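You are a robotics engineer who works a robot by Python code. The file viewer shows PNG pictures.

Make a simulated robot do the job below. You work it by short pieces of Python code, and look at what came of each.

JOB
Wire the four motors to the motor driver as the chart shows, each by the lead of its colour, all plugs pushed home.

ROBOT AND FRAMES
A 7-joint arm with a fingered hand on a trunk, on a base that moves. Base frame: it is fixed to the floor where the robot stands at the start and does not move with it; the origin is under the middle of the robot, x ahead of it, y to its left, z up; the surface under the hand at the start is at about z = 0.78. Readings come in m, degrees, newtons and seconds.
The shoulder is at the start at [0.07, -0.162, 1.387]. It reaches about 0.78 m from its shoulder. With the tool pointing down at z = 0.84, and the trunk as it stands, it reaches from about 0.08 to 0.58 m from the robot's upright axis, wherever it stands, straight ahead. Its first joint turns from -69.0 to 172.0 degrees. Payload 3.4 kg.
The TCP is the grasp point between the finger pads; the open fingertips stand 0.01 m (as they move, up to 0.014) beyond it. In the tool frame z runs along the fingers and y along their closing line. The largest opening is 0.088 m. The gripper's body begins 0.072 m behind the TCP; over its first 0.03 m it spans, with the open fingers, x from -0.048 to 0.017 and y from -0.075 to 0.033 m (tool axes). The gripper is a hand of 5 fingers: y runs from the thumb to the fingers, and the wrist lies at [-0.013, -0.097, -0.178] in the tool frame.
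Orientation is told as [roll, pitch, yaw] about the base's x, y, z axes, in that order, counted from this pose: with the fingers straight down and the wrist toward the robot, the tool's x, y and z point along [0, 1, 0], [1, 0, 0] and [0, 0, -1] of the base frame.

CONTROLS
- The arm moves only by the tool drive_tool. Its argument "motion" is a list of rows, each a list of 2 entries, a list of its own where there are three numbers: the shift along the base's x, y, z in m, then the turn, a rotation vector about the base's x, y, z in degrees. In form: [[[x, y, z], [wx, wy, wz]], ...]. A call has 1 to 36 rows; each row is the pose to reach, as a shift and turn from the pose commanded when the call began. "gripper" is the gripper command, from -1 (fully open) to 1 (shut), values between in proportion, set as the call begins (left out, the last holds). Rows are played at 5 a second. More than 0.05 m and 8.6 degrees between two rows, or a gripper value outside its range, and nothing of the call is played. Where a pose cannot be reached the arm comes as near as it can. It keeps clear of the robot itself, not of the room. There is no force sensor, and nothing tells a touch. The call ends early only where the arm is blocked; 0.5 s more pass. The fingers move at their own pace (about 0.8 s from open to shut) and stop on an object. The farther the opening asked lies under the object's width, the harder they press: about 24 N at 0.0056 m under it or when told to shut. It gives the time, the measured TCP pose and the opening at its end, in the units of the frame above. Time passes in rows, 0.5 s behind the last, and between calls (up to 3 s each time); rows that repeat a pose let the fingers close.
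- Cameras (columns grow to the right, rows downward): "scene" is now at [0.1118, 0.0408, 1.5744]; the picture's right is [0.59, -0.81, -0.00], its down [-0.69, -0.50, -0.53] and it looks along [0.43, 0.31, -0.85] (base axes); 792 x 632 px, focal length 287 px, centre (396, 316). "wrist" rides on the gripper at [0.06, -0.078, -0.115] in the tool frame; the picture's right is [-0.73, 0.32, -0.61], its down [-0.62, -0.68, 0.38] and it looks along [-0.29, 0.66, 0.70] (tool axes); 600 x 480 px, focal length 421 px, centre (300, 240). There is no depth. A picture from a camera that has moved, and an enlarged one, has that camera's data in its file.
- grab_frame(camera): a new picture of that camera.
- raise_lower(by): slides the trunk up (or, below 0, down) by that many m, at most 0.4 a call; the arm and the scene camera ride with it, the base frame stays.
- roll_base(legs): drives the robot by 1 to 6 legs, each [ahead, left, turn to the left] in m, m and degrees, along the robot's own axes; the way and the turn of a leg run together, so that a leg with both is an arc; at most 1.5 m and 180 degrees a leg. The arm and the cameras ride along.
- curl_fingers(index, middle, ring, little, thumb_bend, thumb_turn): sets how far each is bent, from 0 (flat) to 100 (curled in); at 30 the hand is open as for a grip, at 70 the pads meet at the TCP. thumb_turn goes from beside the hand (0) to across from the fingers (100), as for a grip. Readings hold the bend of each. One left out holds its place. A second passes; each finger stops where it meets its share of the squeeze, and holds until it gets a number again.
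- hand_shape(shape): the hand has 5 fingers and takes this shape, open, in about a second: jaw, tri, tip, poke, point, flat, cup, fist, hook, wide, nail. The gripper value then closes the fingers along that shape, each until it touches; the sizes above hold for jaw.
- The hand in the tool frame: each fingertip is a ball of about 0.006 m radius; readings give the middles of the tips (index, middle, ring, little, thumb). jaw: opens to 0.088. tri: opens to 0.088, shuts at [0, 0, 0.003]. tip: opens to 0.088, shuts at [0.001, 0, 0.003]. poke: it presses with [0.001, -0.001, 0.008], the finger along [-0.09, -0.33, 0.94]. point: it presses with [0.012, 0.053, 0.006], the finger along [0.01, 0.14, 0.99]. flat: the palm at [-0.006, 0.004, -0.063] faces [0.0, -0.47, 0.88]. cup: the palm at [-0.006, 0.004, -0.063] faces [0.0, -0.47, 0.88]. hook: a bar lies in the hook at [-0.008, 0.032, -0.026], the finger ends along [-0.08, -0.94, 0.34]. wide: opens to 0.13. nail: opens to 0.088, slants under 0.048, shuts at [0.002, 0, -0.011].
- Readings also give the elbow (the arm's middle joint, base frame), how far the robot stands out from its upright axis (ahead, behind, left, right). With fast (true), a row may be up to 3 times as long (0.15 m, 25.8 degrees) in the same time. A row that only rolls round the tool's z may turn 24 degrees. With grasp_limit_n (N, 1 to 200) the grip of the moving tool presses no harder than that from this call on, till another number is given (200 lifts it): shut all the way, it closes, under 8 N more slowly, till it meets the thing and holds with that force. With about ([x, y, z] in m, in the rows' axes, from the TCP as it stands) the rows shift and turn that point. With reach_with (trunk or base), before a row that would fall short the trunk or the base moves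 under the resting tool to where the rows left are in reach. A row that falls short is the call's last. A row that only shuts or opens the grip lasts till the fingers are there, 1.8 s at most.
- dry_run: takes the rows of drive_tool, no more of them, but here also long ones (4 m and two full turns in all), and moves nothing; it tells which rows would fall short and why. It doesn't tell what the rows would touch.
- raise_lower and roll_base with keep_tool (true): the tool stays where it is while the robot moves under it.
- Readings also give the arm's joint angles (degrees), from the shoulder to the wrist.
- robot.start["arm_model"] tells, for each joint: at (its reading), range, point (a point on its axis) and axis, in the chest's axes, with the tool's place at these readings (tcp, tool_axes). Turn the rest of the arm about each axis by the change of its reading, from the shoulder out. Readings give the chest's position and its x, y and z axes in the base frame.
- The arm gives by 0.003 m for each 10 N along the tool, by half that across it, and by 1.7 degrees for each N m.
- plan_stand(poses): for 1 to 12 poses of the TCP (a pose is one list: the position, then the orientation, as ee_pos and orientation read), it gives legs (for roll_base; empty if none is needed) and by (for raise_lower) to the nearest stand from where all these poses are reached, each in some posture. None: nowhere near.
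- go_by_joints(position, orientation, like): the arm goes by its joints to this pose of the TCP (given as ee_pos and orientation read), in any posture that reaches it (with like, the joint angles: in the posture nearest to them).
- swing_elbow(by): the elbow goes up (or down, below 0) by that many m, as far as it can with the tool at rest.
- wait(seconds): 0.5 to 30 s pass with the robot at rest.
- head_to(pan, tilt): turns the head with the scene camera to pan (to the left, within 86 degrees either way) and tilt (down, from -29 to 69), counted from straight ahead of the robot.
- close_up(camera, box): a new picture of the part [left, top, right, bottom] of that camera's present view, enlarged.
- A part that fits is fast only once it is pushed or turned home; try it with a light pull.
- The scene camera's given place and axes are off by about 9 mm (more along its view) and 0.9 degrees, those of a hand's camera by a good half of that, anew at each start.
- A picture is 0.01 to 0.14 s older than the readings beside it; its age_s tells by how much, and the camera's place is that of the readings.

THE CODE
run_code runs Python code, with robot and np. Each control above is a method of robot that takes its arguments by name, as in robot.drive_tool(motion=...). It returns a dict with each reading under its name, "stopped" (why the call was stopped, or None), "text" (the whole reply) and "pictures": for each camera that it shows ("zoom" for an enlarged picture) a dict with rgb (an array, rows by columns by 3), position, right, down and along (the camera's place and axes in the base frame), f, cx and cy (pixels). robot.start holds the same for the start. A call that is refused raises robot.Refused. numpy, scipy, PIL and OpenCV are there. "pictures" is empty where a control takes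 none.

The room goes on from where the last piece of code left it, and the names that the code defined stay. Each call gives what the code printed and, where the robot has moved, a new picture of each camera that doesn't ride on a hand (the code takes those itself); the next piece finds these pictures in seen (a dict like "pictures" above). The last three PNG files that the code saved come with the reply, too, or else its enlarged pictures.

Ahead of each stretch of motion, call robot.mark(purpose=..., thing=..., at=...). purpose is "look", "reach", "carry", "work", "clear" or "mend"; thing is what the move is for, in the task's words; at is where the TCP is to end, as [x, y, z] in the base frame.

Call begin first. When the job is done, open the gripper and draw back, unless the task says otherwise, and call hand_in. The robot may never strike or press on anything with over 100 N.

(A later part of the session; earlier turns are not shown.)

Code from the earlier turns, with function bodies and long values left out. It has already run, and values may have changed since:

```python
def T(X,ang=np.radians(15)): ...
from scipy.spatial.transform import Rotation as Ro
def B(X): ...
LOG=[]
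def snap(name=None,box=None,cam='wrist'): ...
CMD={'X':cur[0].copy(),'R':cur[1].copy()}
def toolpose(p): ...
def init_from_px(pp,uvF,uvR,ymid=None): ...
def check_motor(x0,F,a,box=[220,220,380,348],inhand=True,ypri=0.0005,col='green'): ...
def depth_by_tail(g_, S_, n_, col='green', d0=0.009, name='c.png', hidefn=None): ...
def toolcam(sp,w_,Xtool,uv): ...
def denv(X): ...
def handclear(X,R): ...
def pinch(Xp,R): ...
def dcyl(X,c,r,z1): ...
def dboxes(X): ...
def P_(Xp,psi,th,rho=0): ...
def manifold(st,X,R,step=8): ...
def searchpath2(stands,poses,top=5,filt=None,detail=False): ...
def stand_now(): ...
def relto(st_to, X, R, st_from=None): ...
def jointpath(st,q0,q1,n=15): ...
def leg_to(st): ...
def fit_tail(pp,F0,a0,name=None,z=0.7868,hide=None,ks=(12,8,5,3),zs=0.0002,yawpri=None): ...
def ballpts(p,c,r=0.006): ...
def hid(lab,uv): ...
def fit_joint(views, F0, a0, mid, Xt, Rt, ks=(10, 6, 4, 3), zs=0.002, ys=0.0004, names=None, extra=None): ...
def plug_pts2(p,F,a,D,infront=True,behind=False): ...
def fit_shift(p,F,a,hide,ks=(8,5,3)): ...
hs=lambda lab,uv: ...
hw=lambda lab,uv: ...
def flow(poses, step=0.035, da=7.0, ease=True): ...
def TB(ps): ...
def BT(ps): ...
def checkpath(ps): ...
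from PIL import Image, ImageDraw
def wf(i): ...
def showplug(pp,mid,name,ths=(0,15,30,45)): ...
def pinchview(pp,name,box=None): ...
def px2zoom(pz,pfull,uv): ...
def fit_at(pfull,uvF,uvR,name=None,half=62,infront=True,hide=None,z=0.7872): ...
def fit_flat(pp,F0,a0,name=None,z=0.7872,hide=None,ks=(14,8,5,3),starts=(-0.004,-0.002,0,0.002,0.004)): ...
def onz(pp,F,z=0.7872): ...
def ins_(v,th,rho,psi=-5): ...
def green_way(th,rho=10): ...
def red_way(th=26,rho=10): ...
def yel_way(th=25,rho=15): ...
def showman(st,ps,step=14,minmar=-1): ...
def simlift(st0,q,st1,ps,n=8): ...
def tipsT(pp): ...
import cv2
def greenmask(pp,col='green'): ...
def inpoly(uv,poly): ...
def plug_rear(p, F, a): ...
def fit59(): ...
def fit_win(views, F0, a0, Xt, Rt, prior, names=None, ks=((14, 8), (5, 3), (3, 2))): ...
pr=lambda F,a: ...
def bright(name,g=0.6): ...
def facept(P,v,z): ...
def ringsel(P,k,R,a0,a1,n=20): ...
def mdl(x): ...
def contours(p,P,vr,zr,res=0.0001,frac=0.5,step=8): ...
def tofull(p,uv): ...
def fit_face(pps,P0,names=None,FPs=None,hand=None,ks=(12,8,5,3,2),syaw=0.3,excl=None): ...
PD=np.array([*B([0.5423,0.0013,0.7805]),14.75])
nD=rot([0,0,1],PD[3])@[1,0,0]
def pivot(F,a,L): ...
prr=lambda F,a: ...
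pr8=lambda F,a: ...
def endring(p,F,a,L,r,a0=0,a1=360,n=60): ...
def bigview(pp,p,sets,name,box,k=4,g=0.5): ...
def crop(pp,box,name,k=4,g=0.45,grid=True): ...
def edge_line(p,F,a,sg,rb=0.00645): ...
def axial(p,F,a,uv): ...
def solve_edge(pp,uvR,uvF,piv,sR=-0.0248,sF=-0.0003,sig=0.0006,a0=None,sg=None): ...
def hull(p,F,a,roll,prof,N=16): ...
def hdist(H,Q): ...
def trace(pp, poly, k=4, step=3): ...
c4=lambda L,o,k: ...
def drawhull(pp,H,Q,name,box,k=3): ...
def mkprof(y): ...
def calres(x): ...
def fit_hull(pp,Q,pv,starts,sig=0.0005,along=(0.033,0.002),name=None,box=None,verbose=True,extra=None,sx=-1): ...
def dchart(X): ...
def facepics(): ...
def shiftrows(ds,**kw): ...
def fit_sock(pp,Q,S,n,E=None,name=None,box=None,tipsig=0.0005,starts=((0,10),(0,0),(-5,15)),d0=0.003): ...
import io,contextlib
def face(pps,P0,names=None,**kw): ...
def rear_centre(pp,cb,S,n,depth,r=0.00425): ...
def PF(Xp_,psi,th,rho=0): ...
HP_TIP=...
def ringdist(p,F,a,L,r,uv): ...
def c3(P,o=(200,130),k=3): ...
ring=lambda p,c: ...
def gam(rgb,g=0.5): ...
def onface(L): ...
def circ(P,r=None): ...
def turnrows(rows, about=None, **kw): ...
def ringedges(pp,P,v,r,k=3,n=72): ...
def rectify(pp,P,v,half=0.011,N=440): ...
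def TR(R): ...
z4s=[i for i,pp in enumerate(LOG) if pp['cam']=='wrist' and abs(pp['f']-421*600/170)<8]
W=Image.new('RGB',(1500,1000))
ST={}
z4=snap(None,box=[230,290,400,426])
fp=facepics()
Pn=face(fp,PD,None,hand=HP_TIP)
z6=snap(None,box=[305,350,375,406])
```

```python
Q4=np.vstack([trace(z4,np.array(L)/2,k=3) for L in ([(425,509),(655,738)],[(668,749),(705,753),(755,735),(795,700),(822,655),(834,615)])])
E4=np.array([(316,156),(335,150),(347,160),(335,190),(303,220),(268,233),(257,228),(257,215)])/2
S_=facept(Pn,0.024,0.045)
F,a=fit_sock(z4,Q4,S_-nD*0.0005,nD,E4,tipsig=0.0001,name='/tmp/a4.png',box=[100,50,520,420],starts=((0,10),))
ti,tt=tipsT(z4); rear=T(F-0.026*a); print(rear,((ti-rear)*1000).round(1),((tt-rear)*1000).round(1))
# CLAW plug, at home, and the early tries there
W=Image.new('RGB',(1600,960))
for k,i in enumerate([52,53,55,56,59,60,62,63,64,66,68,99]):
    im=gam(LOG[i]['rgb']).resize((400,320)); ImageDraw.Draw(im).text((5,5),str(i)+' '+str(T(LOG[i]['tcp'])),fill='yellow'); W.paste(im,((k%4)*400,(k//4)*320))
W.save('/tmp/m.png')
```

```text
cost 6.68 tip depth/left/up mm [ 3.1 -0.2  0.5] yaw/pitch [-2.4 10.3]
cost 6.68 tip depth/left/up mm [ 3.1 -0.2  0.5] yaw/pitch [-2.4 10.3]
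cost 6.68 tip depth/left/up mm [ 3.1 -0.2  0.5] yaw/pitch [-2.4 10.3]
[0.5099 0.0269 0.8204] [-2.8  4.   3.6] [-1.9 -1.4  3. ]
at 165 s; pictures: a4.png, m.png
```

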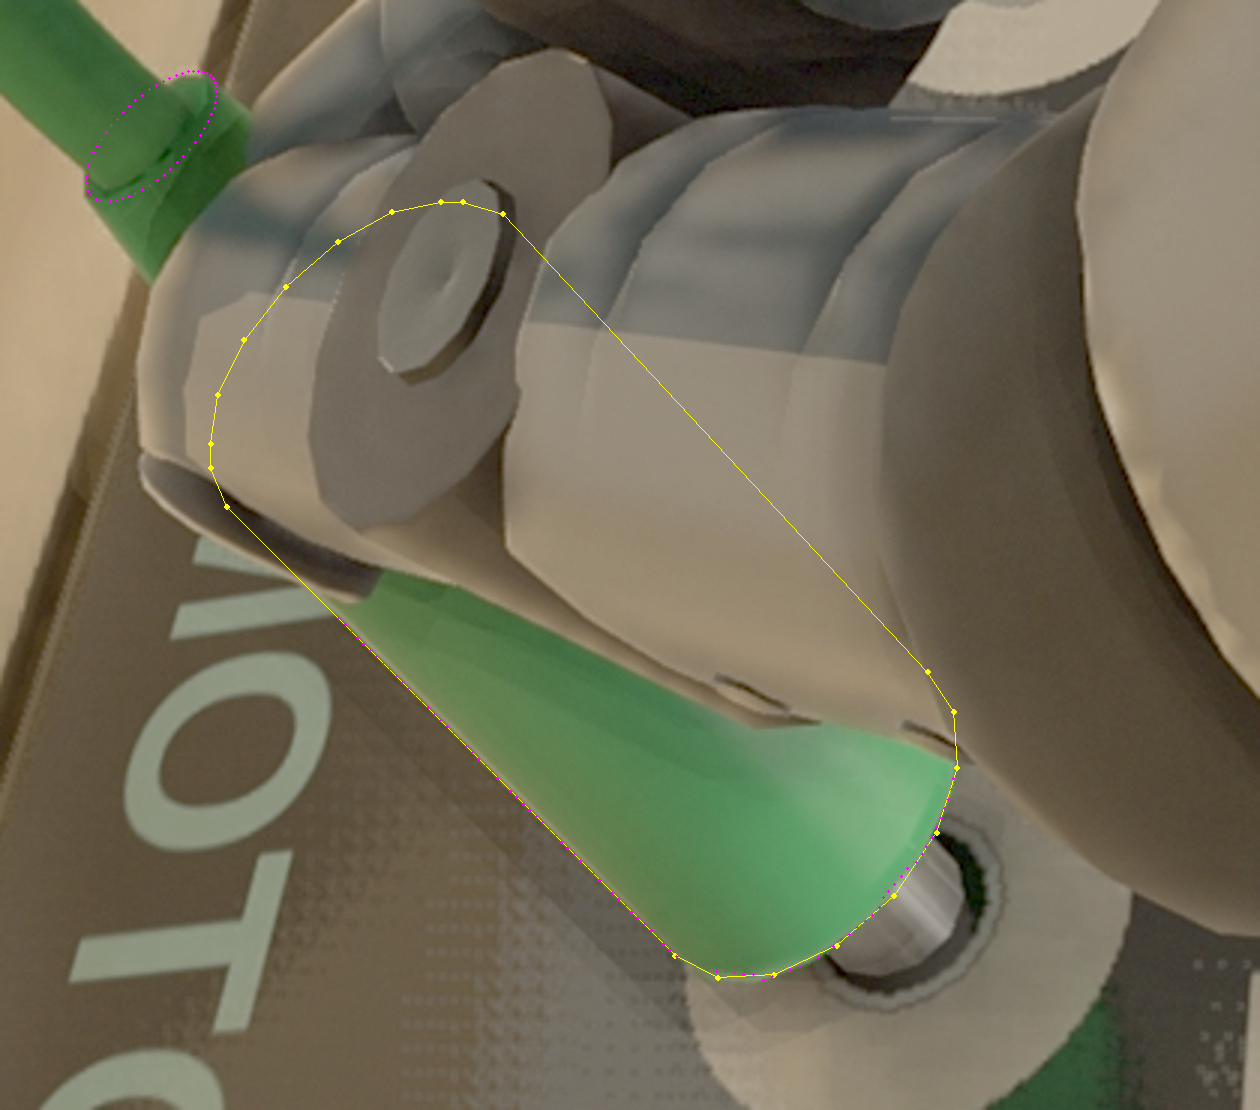

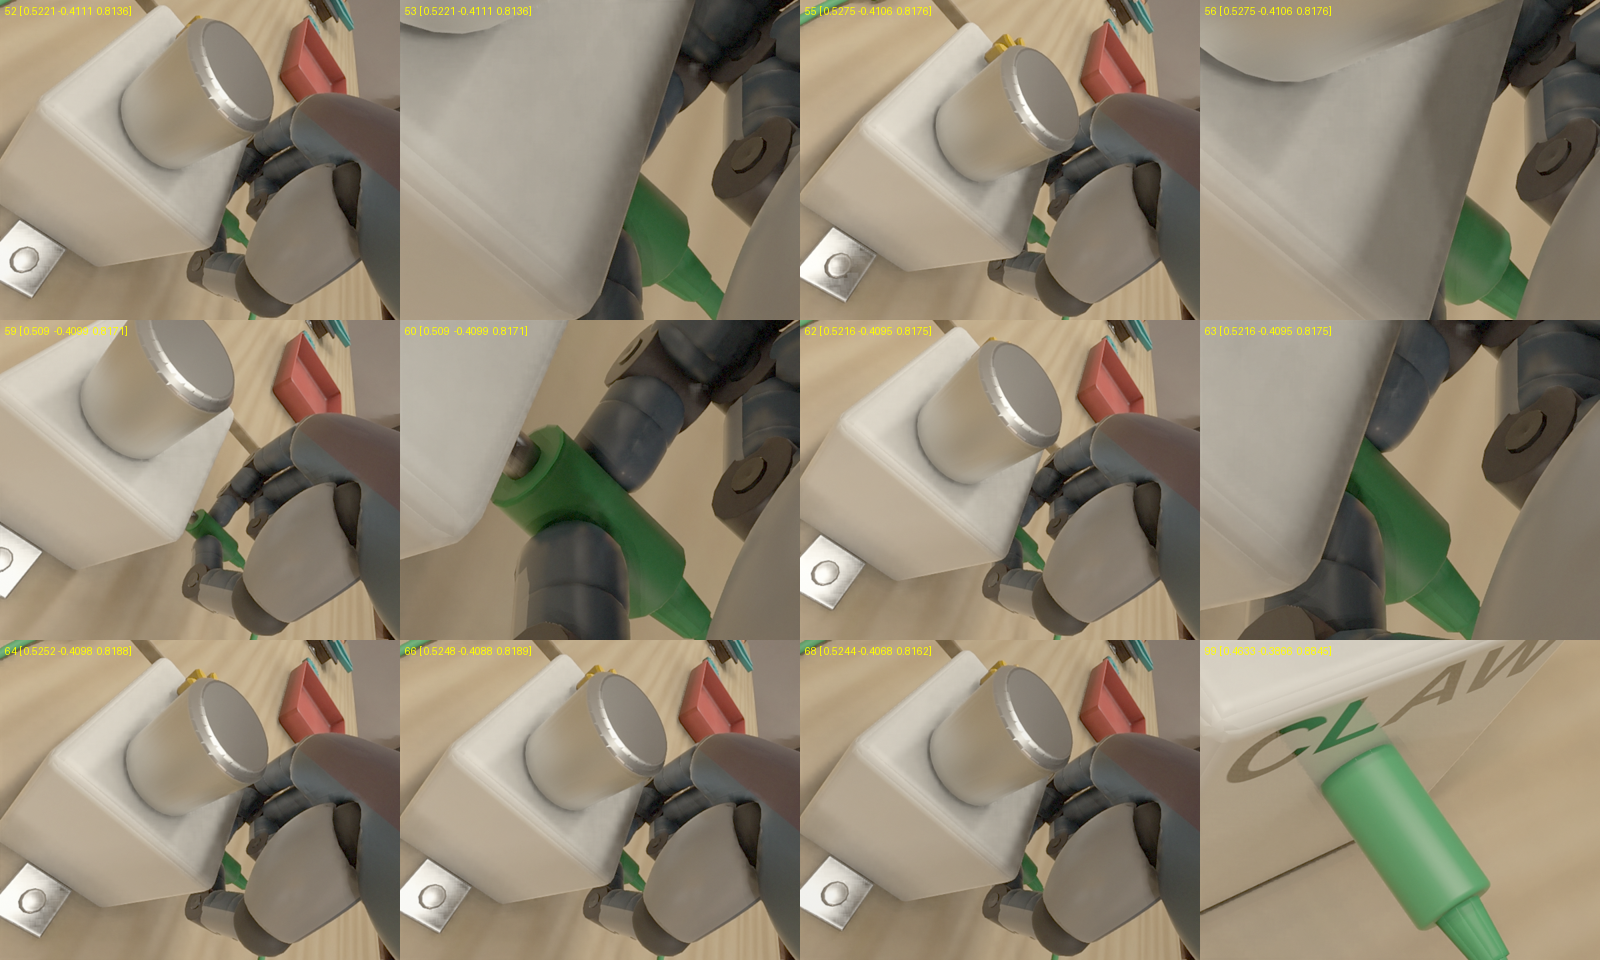

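```python
s3=snap(None,box=[280,330,380,410],cam='scene')
sc=[i for i,pp in enumerate(LOG) if pp['cam']=='scene' and i>=226]
def towin(pp,x0,y0,w,h,k=8):
    s=pp['f']/287.; xs=(x0+np.arange(w*k)/k-396)*s+pp['cx']; ys=(y0+np.arange(h*k)/k-316)*s+pp['cy']
    mx,my=np.meshgrid(xs,ys); return cv2.remap(pp['rgb'].astype(np.float32).mean(2),mx.astype(np.float32),my.astype(np.float32),cv2.INTER_CUBIC)
ref=towin(LOG[sc[1]],296,372,12,22)
for i in sc:
    g=towin(LOG[i],296,372,12,22)
    try:
        cc,M=cv2.findTransformECC(ref,g,np.eye(2,3,dtype=np.float32),cv2.MOTION_TRANSLATION,(3,100,1e-6),None,5)
        print(i,round(LOG[i]['f']),T(LOG[i]['tcp']),'shift px',(M[:,2]/8).round(2),round(cc,3))
    except Exception as e: print(i,'fail')
print(robot.start['arm_model'])
```

```text
227 287 [0.5034 0.0239 0.8248] shift px [-0.61 -0.39] 0.975
232 2268 [0.5034 0.0239 0.8248] shift px [0. 0.] 1.0
234 4536 [0.5032 0.0193 0.8328] shift px [0.07 0.02] 1.0
236 4536 [0.5028 0.0189 0.8325] shift px [ 0.11 -0.07] 1.0
238 4536 [0.5081 0.0273 0.833 ] shift px [ 0.19 -0.33] 1.0
246 2268 [0.5093 0.0266 0.831 ] shift px [ 0.14 -0.56] 0.999
263 872 [0.51   0.0292 0.8302] shift px [ 0.38 -1.26] 0.997
274 2268 [0.509  0.0284 0.8267] shift px [ 0.12 -0.92] 0.996
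{'at': [-31.23, 112.24, 1.76, 111.53, 60.89, -25.2, 55.59], 'range': [[-66.0, 170.0], [-23.0, 147.0], [-147.0, 147.0], [2.0, 144.0], [-164.0, 164.0], [-81.0, 81.0], [-172.0, 172.0]], 'point': [[0.0696, -0.0919, 0.0002], [0.0696, -0.1585, 0.0004], [0.0878, -0.2442, 0.0306], [0.155, -0.4439, 0.087], [0.2308, -0.4391, 0.0421], [0.3617, -0.3771, -0.0606], [0.3948, -0.3773, -0.1045]], 'axis': [[0.0, -1.0, 0.0023], [-0.8553, 0.0012, 0.5182], [0.1962, -0.9248, 0.3259], [0.4531, 0.3802, 0.8063], [0.7369, 0.3492, -0.5788], [0.6587, -0.5633, 0.4988], [0.6021, -0.0029, -0.7984]], 'slides': [False, False, False, False, False, False, False], 'tcp': [0.4586, -0.3652, -0.2385], 'tool_axes': [[0.0, 1.0, -0.0036], [1.0, 0.0, 0.0004], [0.0004, -0.0036, -1.0]]}
at 165 s; pictures: 517_zoom.png
```

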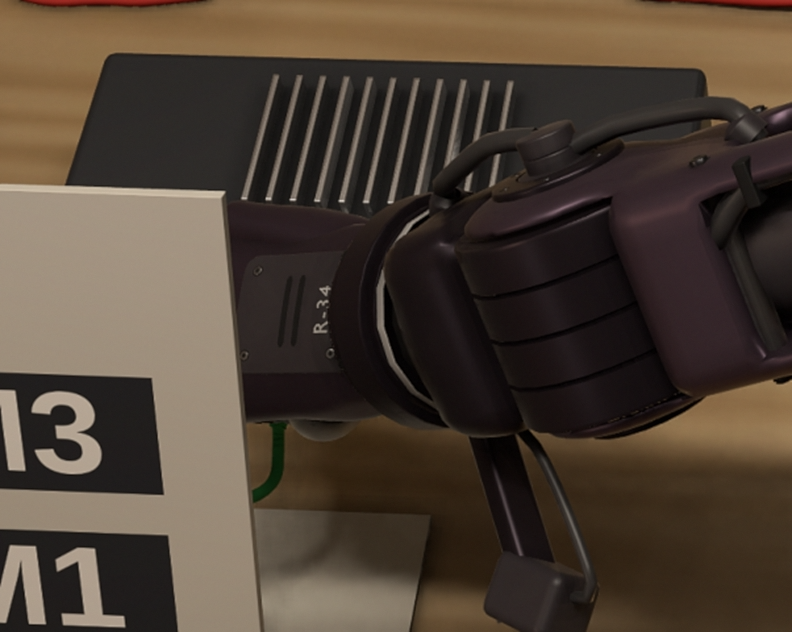

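```python
r=shiftrows([[0.0003,-0.0005,0.0015],[0.0006,-0.001,0.003],[0.0009,-0.0015,0.0045],[0.001,-0.002,0.006],[0.001,-0.0025,0.0075]])
z4=snap(None,box=[230,290,400,426]); print(tipsT(z4),z4['tips'][[0,4]],T(CMD['X']),T(toolpose(z4)[0]))
gam(z4['rgb']).resize((1200,960),Image.BICUBIC).save('/tmp/z4.png')
fp=facepics(); Pn=face(fp,PD,None,hand=HP_TIP)
z6=snap(None,box=[305,355,375,411]); rectify(z6,Pn,0.024,N=880).save('/tmp/r.png')
```

```text
t 166.5 stopped None tcp(T) [0.5084 0.0274 0.8326] ori [-20.1, -9.8, 107.5] w 0.0001 q [29.8, 49.6, -70.3, 89.7, 1.6, -21.4, 35.1]
   elbow(T) [ 0.4544 -0.3254  1.1209] base [0.0981, -0.2014, 64.7] chest z 1.305 bend [71.0, 100.0, 100.0, 100.0, 70.0, 100.0]
(array([0.5072, 0.0294, 0.8285]), array([0.5081, 0.024 , 0.8279])) [[ 0.0029  0.001   0.0031]
 [ 0.0021 -0.0045  0.003 ]] [0.5156 0.028  0.8315] [0.5089 0.0279 0.8321]
face [0.5421 0.0011 0.7807] 14.77 n [90, 233, 10] med 0.31 sd mm [0.05 0.05 0.04]
at 167 s; pictures: scene, z4.png, r.png
```

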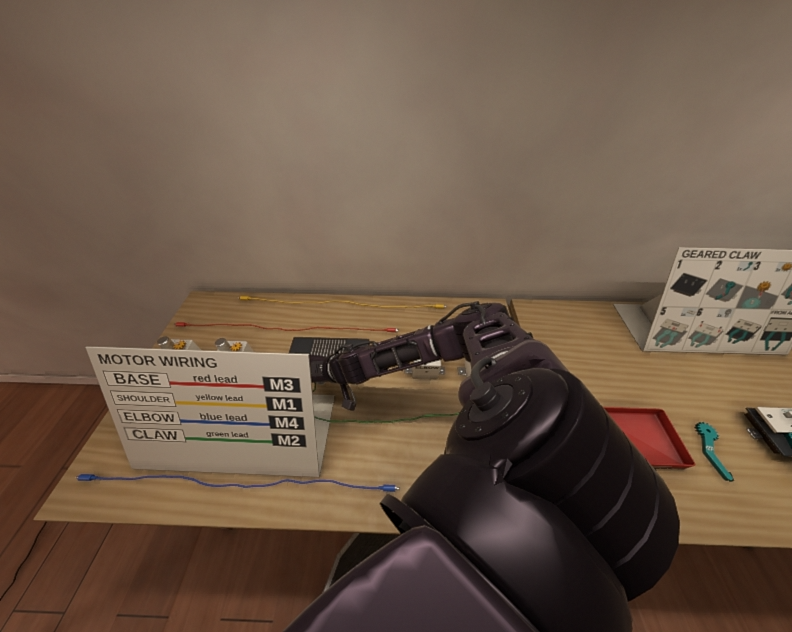

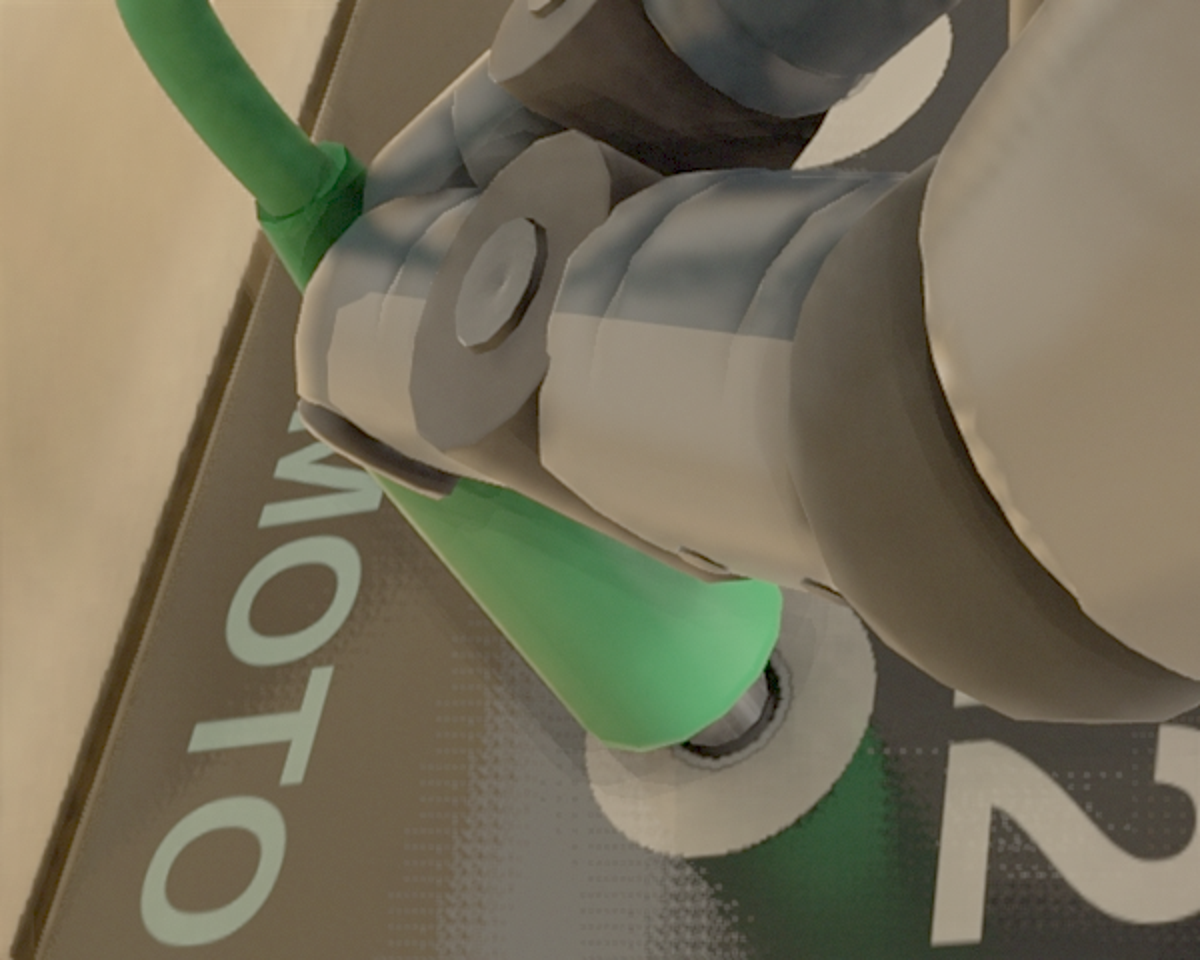

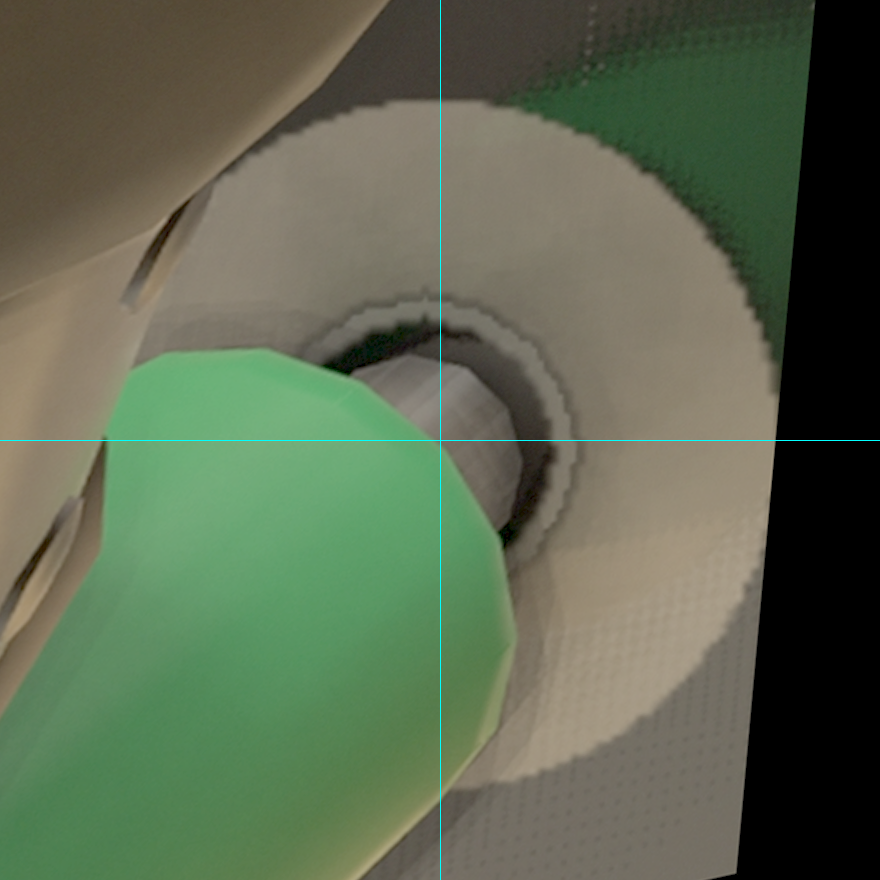

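```python
for i,pp in enumerate(LOG):
    if pp['cam']=='scene' and 40<i<115: print(i,round(pp['f']),round(pp['cx']),round(pp['cy']),T(pp['tcp']),pp['base'],np.round(pp['position'],4),np.round(pp['along'],4))
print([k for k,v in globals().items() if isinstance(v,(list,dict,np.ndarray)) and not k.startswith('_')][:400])
```

```text
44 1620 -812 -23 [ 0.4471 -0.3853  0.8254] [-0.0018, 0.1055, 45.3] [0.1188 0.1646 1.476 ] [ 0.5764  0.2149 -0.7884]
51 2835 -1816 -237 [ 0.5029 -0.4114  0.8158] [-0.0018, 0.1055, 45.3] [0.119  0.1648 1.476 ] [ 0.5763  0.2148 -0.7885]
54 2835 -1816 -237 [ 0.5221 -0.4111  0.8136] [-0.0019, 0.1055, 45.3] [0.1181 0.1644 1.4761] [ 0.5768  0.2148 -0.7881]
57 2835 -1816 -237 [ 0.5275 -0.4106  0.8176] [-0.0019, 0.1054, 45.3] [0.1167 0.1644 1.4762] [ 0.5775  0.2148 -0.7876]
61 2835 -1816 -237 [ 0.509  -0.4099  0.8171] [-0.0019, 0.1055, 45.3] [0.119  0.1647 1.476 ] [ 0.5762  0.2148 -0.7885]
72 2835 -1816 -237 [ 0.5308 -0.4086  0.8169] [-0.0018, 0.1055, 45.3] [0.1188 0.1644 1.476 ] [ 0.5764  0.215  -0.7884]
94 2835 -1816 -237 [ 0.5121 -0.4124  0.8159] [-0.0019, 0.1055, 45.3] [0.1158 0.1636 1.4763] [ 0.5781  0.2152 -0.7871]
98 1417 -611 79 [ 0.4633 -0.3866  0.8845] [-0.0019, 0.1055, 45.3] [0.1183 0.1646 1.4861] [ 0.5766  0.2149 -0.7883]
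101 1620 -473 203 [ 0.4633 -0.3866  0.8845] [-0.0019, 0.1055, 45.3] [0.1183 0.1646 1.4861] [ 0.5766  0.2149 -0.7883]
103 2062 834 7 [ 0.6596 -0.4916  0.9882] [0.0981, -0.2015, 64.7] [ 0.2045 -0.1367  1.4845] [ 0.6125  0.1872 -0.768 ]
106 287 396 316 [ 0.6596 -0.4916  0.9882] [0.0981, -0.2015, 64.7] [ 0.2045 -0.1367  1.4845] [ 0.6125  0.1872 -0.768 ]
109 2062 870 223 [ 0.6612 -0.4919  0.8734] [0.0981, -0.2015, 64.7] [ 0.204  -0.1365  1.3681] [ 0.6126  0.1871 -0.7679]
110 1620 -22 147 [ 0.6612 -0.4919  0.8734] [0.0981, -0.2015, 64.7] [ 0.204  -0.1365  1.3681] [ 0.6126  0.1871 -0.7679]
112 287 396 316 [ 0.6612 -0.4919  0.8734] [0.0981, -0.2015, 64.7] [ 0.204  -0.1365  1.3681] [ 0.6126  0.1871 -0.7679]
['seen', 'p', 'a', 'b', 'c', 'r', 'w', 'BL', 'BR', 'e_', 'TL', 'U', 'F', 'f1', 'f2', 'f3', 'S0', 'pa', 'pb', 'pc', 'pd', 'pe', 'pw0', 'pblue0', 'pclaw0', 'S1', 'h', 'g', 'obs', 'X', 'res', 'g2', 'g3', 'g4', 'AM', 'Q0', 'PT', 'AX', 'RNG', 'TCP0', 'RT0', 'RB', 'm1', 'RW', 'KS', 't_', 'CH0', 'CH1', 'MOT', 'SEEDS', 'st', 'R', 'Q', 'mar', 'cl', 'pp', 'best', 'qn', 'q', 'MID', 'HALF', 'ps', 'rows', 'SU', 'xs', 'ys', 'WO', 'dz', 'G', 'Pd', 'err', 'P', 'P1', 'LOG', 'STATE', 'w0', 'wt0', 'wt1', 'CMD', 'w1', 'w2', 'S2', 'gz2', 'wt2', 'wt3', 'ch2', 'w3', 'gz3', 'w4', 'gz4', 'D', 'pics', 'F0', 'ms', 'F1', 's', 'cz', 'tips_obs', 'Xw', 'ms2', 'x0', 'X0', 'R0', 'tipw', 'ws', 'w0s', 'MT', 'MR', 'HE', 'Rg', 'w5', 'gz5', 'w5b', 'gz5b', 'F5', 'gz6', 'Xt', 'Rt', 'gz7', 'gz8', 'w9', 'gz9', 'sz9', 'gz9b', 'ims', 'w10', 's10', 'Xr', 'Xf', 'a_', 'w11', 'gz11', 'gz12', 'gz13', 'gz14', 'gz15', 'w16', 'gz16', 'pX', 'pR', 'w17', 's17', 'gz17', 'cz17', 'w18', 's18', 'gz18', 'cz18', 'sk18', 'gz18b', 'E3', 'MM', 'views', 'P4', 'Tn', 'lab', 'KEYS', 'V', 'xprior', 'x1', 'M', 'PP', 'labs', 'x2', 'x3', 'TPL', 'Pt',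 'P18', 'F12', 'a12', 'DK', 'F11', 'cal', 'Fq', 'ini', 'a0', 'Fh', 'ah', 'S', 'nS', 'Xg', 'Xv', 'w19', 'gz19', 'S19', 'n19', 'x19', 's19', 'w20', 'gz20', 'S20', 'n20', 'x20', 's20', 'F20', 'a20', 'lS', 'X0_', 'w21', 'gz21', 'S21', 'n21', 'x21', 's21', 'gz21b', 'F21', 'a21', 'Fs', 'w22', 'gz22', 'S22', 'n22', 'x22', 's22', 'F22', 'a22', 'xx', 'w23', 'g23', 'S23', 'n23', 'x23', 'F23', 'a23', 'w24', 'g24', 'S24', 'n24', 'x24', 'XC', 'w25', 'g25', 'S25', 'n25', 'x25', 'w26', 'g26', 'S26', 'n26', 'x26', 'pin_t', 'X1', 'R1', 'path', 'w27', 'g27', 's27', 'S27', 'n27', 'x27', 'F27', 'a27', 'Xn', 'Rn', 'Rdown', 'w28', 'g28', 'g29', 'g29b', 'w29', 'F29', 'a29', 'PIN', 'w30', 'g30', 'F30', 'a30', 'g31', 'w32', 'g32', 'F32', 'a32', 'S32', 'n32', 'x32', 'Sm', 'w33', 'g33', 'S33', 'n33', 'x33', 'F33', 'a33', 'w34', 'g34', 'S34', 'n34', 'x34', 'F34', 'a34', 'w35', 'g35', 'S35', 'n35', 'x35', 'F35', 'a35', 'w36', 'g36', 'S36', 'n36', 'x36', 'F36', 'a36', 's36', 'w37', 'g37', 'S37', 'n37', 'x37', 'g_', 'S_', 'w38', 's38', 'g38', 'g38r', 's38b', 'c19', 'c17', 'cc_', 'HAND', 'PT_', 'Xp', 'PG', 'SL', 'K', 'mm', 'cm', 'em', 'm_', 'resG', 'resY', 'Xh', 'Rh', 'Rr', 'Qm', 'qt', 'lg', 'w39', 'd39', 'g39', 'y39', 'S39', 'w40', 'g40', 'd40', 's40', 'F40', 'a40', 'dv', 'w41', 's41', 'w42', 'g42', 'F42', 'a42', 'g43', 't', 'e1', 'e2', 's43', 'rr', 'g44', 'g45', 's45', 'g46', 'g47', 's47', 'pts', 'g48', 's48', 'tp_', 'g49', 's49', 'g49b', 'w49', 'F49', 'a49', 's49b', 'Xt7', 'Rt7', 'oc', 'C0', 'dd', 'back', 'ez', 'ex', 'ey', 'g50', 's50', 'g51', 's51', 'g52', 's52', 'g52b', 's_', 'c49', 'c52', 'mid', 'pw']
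at 167 s; pictures: none, as the robot has not moved
```

```python
s3=snap(None,cam='scene')
for grp,ref in (([44,51,54,57,61,72,94],51),([i for i,pp in enumerate(LOG) if pp['cam']=='scene' and i>=140],236)):
    for i in grp:
        pp=LOG[i]; pr=LOG[ref]
        M=np.array([pp['right'],pp['down'],pp['along']]).T@np.array([pr['right'],pr['down'],pr['along']])
        print(i,T(pp['tcp']),'dpos(T) mm',(T(np.array(pp['position'])-pr['position'])*1000).round(1),'drot(T) deg',np.degrees(T(Ro.from_matrix(M).as_rotvec()*100)/100).round(3),'cam z',round(pp['position'][2],3))
```

```text
44 [ 0.4471 -0.3853  0.8254] dpos(T) mm [-0.2 -0.1  0. ] drot(T) deg [ 0.009 -0.008 -0.   ] cam z 1.476
51 [ 0.5029 -0.4114  0.8158] dpos(T) mm [0. 0. 0.] drot(T) deg [0. 0. 0.] cam z 1.476
54 [ 0.5221 -0.4111  0.8136] dpos(T) mm [-1.  -0.2  0.1] drot(T) deg [ 0.002 -0.036 -0.013] cam z 1.476
57 [ 0.5275 -0.4106  0.8176] dpos(T) mm [-2.3  0.2  0.2] drot(T) deg [-0.008 -0.086 -0.013] cam z 1.476
61 [ 0.509  -0.4099  0.8171] dpos(T) mm [-0.  -0.1  0. ] drot(T) deg [0.003 0.002 0.001] cam z 1.476
72 [ 0.5308 -0.4086  0.8169] dpos(T) mm [-0.3 -0.3  0. ] drot(T) deg [ 0.011 -0.011  0.004] cam z 1.476
94 [ 0.5121 -0.4124  0.8159] dpos(T) mm [-3.4 -0.3  0.3] drot(T) deg [ 0.01  -0.132 -0.018] cam z 1.476
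140 [ 0.4743 -0.0497  0.8619] dpos(T) mm [   0.1   -0.5 -142.1] drot(T) deg [ 0.028  0.013 -0.001] cam z 1.362
141 [ 0.4743 -0.0497  0.8619] dpos(T) mm [   0.1   -0.5 -142.1] drot(T) deg [ 0.028  0.013 -0.001] cam z 1.362
149 [ 0.6102 -0.2393  0.9263] dpos(T) mm [   0.   -1. -147.] drot(T) deg [ 0.052  0.009 -0.002] cam z 1.357
155 [ 0.6727 -0.2798  0.8074] dpos(T) mm [ 0.7 -0.5 -1. ] drot(T) deg [0.016 0.031 0.   ] cam z 1.503
159 [ 0.6753 -0.2753  0.8094] dpos(T) mm [ 0.7 -0.3  0.9] drot(T) deg [0.013 0.031 0.   ] cam z 1.505
162 [ 0.4894 -0.0279  0.8274] dpos(T) mm [ 0.1 -0.2 -0.6] drot(T) deg [ 0.008  0.007 -0.   ] cam z 1.503
163 [ 0.4894 -0.0279  0.8274] dpos(T) mm [ 0.1 -0.2 -0.6] drot(T) deg [ 0.008  0.007 -0.   ] cam z 1.503
166 [ 0.4997 -0.0077  0.9454] dpos(T) mm [ 0.5 -0.2 -0.4] drot(T) deg [ 0.007  0.018 -0.002] cam z 1.504
170 [0.4927 0.0894 0.9621] dpos(T) mm [ 0.6  0.5 -0.4] drot(T) deg [-0.019  0.024 -0.001] cam z 1.504
172 [0.4879 0.1307 0.9711] dpos(T) mm [ 0.8  0.6 -0.4] drot(T) deg [-0.023  0.032  0.   ] cam z 1.504
176 [0.4986 0.0302 0.8181] dpos(T) mm [-0.2 -0.1  0.4] drot(T) deg [ 0.003 -0.005  0.   ] cam z 1.504
197 [0.5178 0.0275 0.822 ] dpos(T) mm [-0.6 -0.4  0. ] drot(T) deg [ 0.015 -0.023 -0.008] cam z 1.504
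227 [0.5034 0.0239 0.8248] dpos(T) mm [ 0.3 -0.1 -0.1] drot(T) deg [0.001 0.014 0.   ] cam z 1.504
232 [0.5034 0.0239 0.8248] dpos(T) mm [ 0.3 -0.1 -0.1] drot(T) deg [0.001 0.014 0.   ] cam z 1.504
234 [0.5032 0.0193 0.8328] dpos(T) mm [ 0.3  0.  -0.1] drot(T) deg [-0.001  0.015 -0.001] cam z 1.504
236 [0.5028 0.0189 0.8325] dpos(T) mm [0. 0. 0.] drot(T) deg [ 0. -0.  0.] cam z 1.504
238 [0.5081 0.0273 0.833 ] dpos(T) mm [-0.9 -0.3  0.1] drot(T) deg [ 0.007 -0.034 -0.   ] cam z 1.504
246 [0.5093 0.0266 0.831 ] dpos(T) mm [-2.  -0.4  0.1] drot(T) deg [ 0.016 -0.079  0.011] cam z 1.504
263 [0.51   0.0292 0.8302] dpos(T) mm [-4.  -0.1  0.2] drot(T) deg [ 0.005 -0.156  0.018] cam z 1.504
274 [0.509  0.0284 0.8267] dpos(T) mm [-3.6 -1.   0.3] drot(T) deg [ 0.038 -0.139 -0.006] cam z 1.504
280 [0.5084 0.0274 0.8326] dpos(T) mm [-2.8  0.1  0.2] drot(T) deg [-0.001 -0.11   0.004] cam z 1.504
at 167 s; pictures: none, as the robot has not moved
```

```python
REF=np.array(LOG[234]['position'])
def units(r=None):
    pp=(r['pictures']['scene'] if r and r['pictures'] else robot.grab_frame(camera='scene')['pictures']['scene'])
    return (T(np.array(pp['position'])-REF)*1000).round(1)
r=shiftrows([[0.0005,-0.001,0.0008],[0.0015,-0.002,0.0013],[0.003,-0.002,0.001],[0.0045,-0.002,0.0007],[0.006,-0.002,0.0004]])
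print('give',units(r))
z4=snap(None,box=[230,290,400,426]); print(tipsT(z4),z4['tips'][[0,4]],T(CMD['X']),T(toolpose(z4)[0]))
gam(z4['rgb']).resize((1200,960),Image.BICUBIC).save('/tmp/z4.png')
fp=facepics(); Pn=face(fp,PD,None,hand=HP_TIP)
```

```text
t 167.8 stopped None tcp(T) [0.5123 0.0264 0.8333] ori [-20.0, -9.9, 107.6] w 0.0001 q [30.5, 50.1, -70.7, 89.2, 2.5, -20.4, 34.8]
   elbow(T) [ 0.4569 -0.326   1.1243] base [0.0981, -0.2015, 64.7] chest z 1.306 bend [71.0, 100.0, 100.0, 100.0, 70.0, 100.0]
give [-4.4 -0.5  0.4]
(array([0.5111, 0.0283, 0.8294]), array([0.5121, 0.0228, 0.8288])) [[ 0.0029  0.001   0.0031]
 [ 0.0021 -0.0045  0.003 ]] [0.5216 0.026  0.8319] [0.5129 0.0267 0.8331]
face [0.5415 0.0015 0.7796] 14.69 n [134, 221, 4] med 0.29 sd mm [0.04 0.04 0.04]
at 168 s; pictures: scene, z4.png
```

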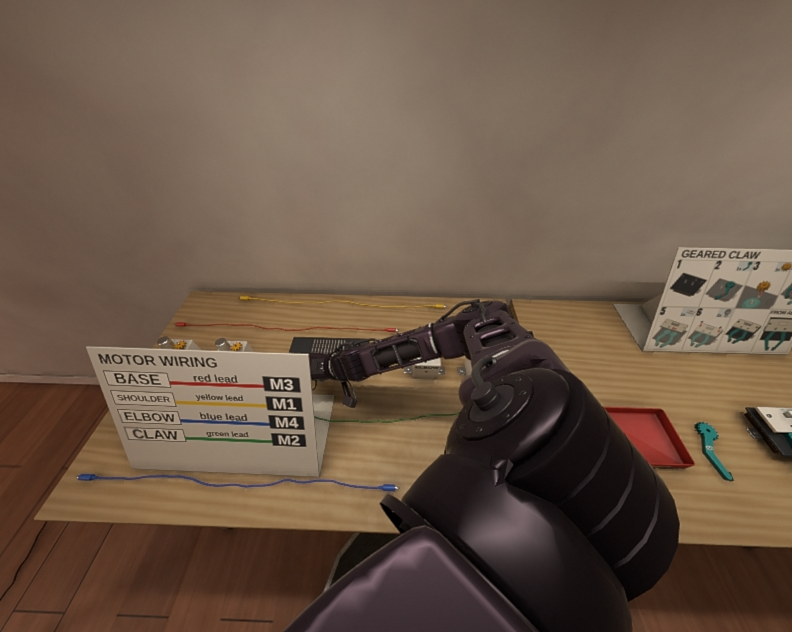

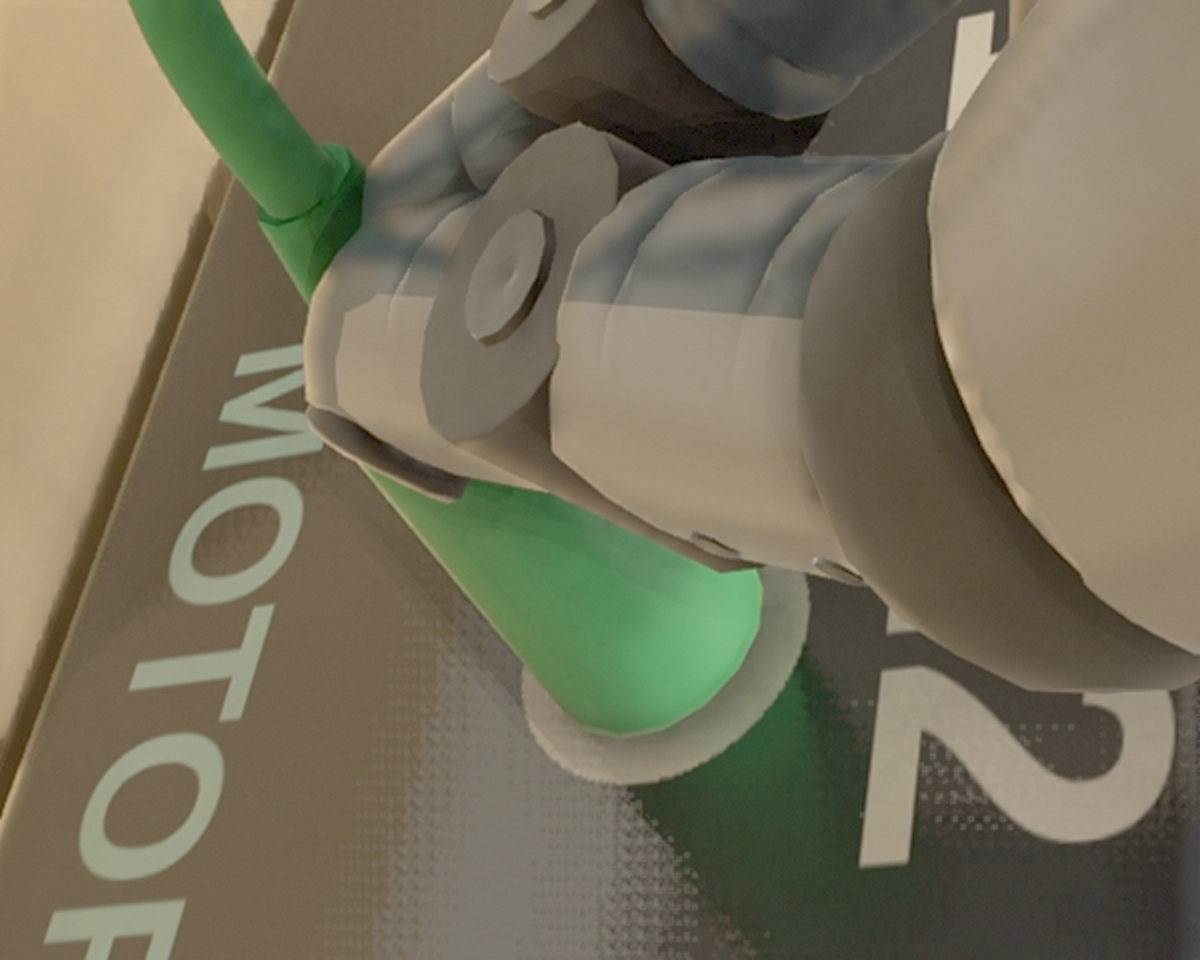

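```python
Q4=np.vstack([trace(z4,np.array(L)/2,k=3) for L in ([(370,482),(572,717)],[(583,727),(620,735),(668,726),(712,697),(745,655),(761,610),(760,580)])])
E4=np.array([(320,147),(338,143),(355,156),(345,182),(313,210),(278,227),(260,224),(258,208)])/2
S_=facept(Pn,0.024,0.045)
F,a=fit_sock(z4,Q4,S_-nD*0.0005,nD,E4,tipsig=0.0002,name='/tmp/a4.png',box=[100,50,520,420],starts=((0,0),),d0=0.008)
ti,tt=tipsT(z4); rear=T(F-0.026*a); print(rear,((ti-rear)*1000).round(1),((tt-rear)*1000).round(1))
z6=snap(None,box=[295,355,365,411]); rectify(z6,Pn,0.024,N=880).save('/tmp/r.png')
```

```text
cost 7.05 tip depth/left/up mm [ 8.6 -0.1  0.3] yaw/pitch [-0.  2.]
cost 7.05 tip depth/left/up mm [ 8.6 -0.1  0.3] yaw/pitch [-0.  2.]
cost 7.05 tip depth/left/up mm [ 8.6 -0.1  0.3] yaw/pitch [-0.  2.]
[0.5147 0.0255 0.8237] [-3.6  2.7  5.7] [-2.7 -2.7  5.1]
at 168 s; pictures: a4.png, r.png
```

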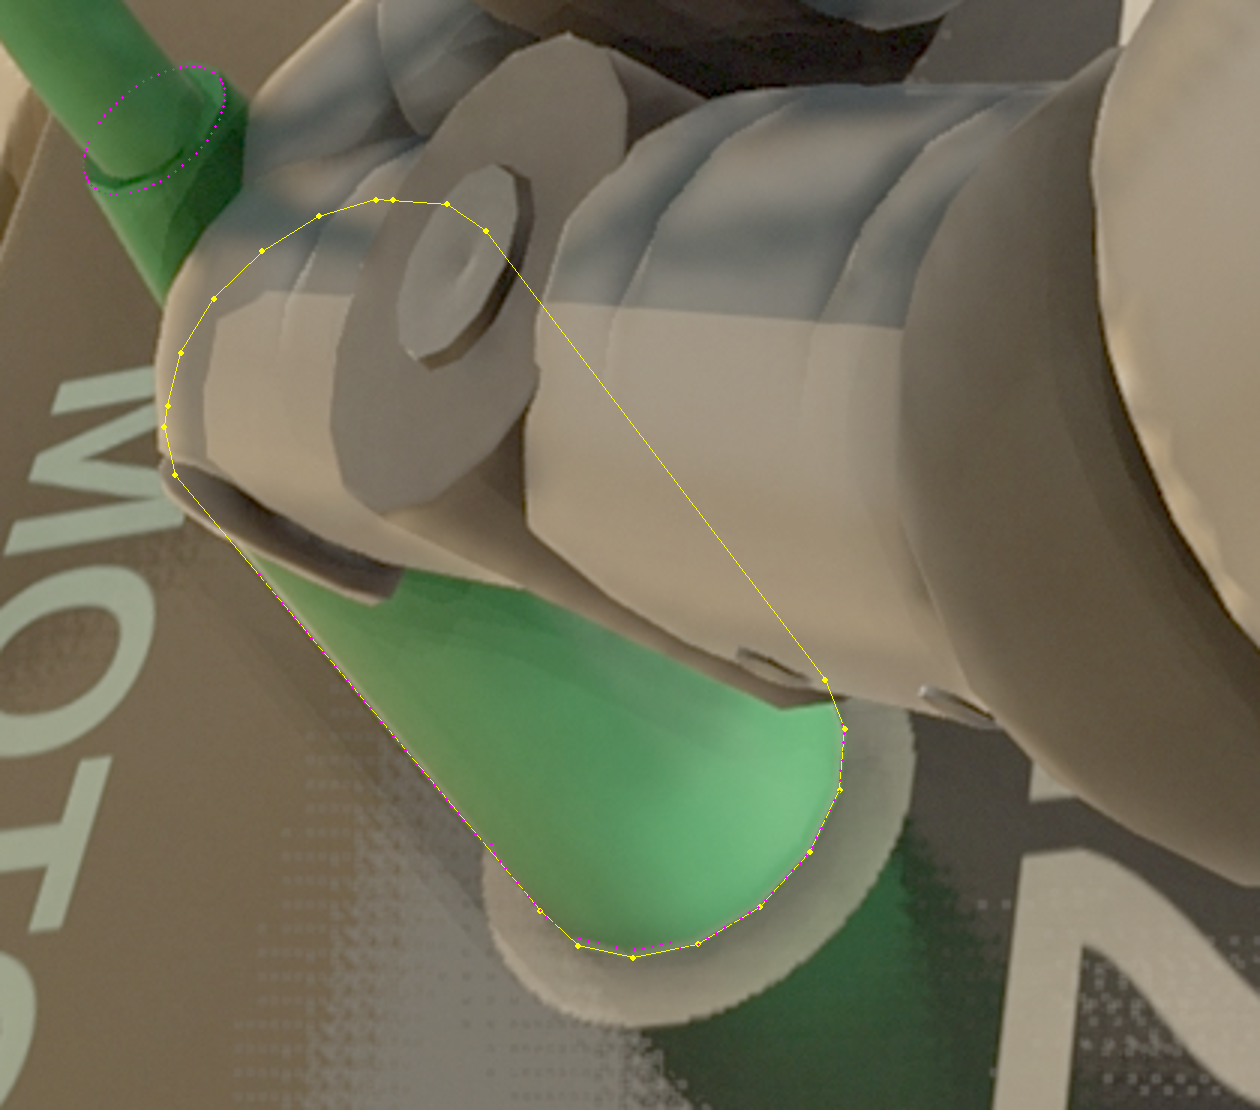

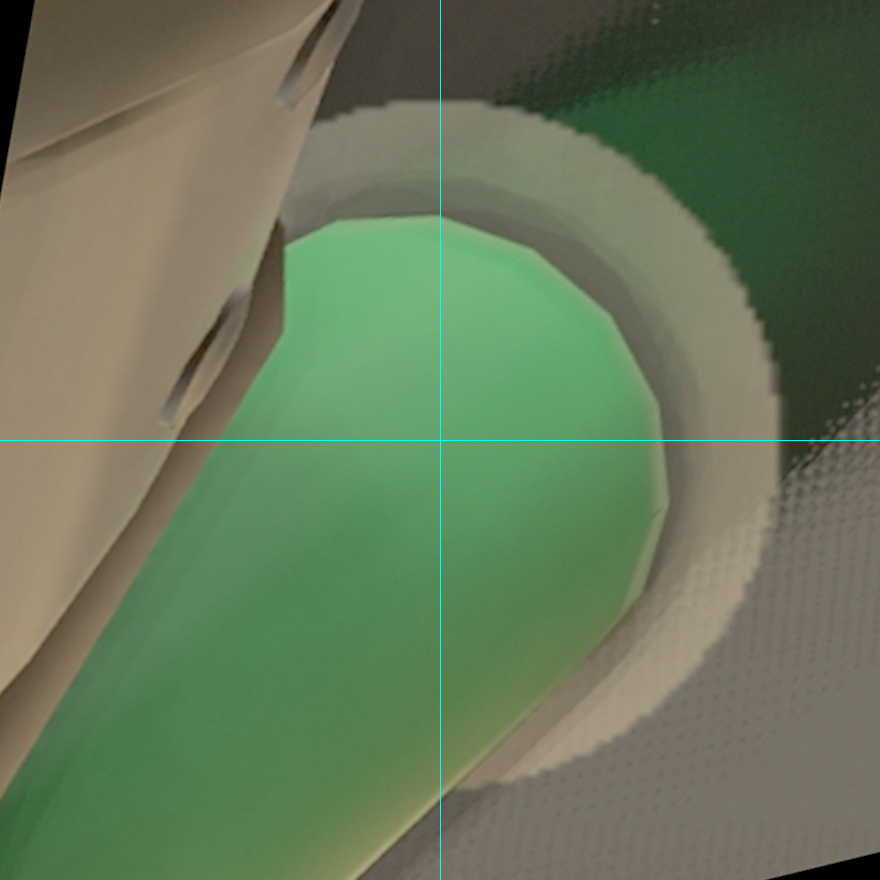

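```python
r=shiftrows([[0.001,0,-0.0003],[0.002,0,-0.0006]])
print('give',units(r))
fp=facepics(); Pn=face(fp,PD,None,hand=HP_TIP)
z6=snap(None,box=[295,355,365,411]); rectify(z6,Pn,0.024,N=880).save('/tmp/r.png'); print(tipsT(z6),T(CMD['X']),T(toolpose(z6)[0]))
```

```text
t 168.3 stopped None tcp(T) [0.5125 0.0263 0.8333] ori [-19.9, -10.0, 107.6] w 0.0001 q [30.6, 50.2, -70.9, 89.0, 2.8, -20.1, 34.7]
   elbow(T) [ 0.4572 -0.3253  1.1256] base [0.098, -0.2015, 64.7] chest z 1.3057 bend [71.0, 100.0, 100.0, 100.0, 70.0, 100.0]
give [-5.1 -0.3  0.5]
face [0.5415 0.0018 0.7803] 14.7 n [134, 227, 4] med 0.3 sd mm [0.04 0.04 0.04]
(array([0.5113, 0.0285, 0.8301]), array([0.5122, 0.023 , 0.8296])) [0.5236 0.026  0.8313] [0.513  0.0269 0.8338]
at 168 s; pictures: scene, r.png
```

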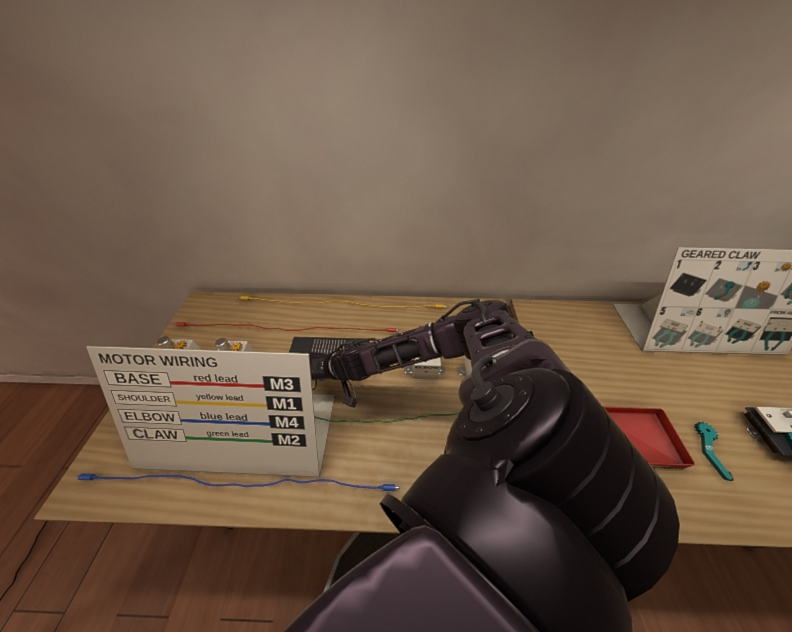

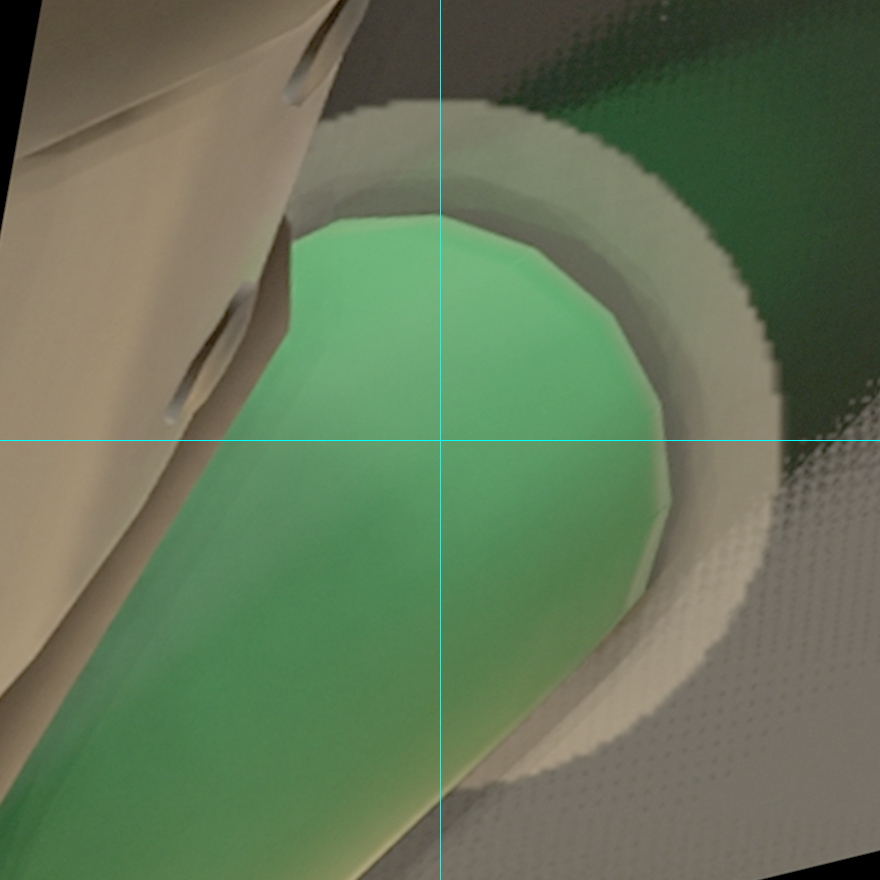

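```python
W=Image.new('RGB',(1500,800))
for k,i in enumerate([157,158,178,181,186,190]):
    im=gam(LOG[i]['rgb']).resize((500,400)); ImageDraw.Draw(im).text((5,5),str(i)+' '+str(T(LOG[i]['tcp']))+str((LOG[i]['tips'][[0,4]]*1000).round(1).tolist()),fill='yellow'); W.paste(im,((k%3)*500,(k//3)*400))
W.save('/tmp/m.png')
pinchview(LOG[158],'/tmp/p1.png'); pinchview(LOG[186],'/tmp/p2.png')
```

```text
at 168 s; pictures: m.png, p1.png, p2.png
```

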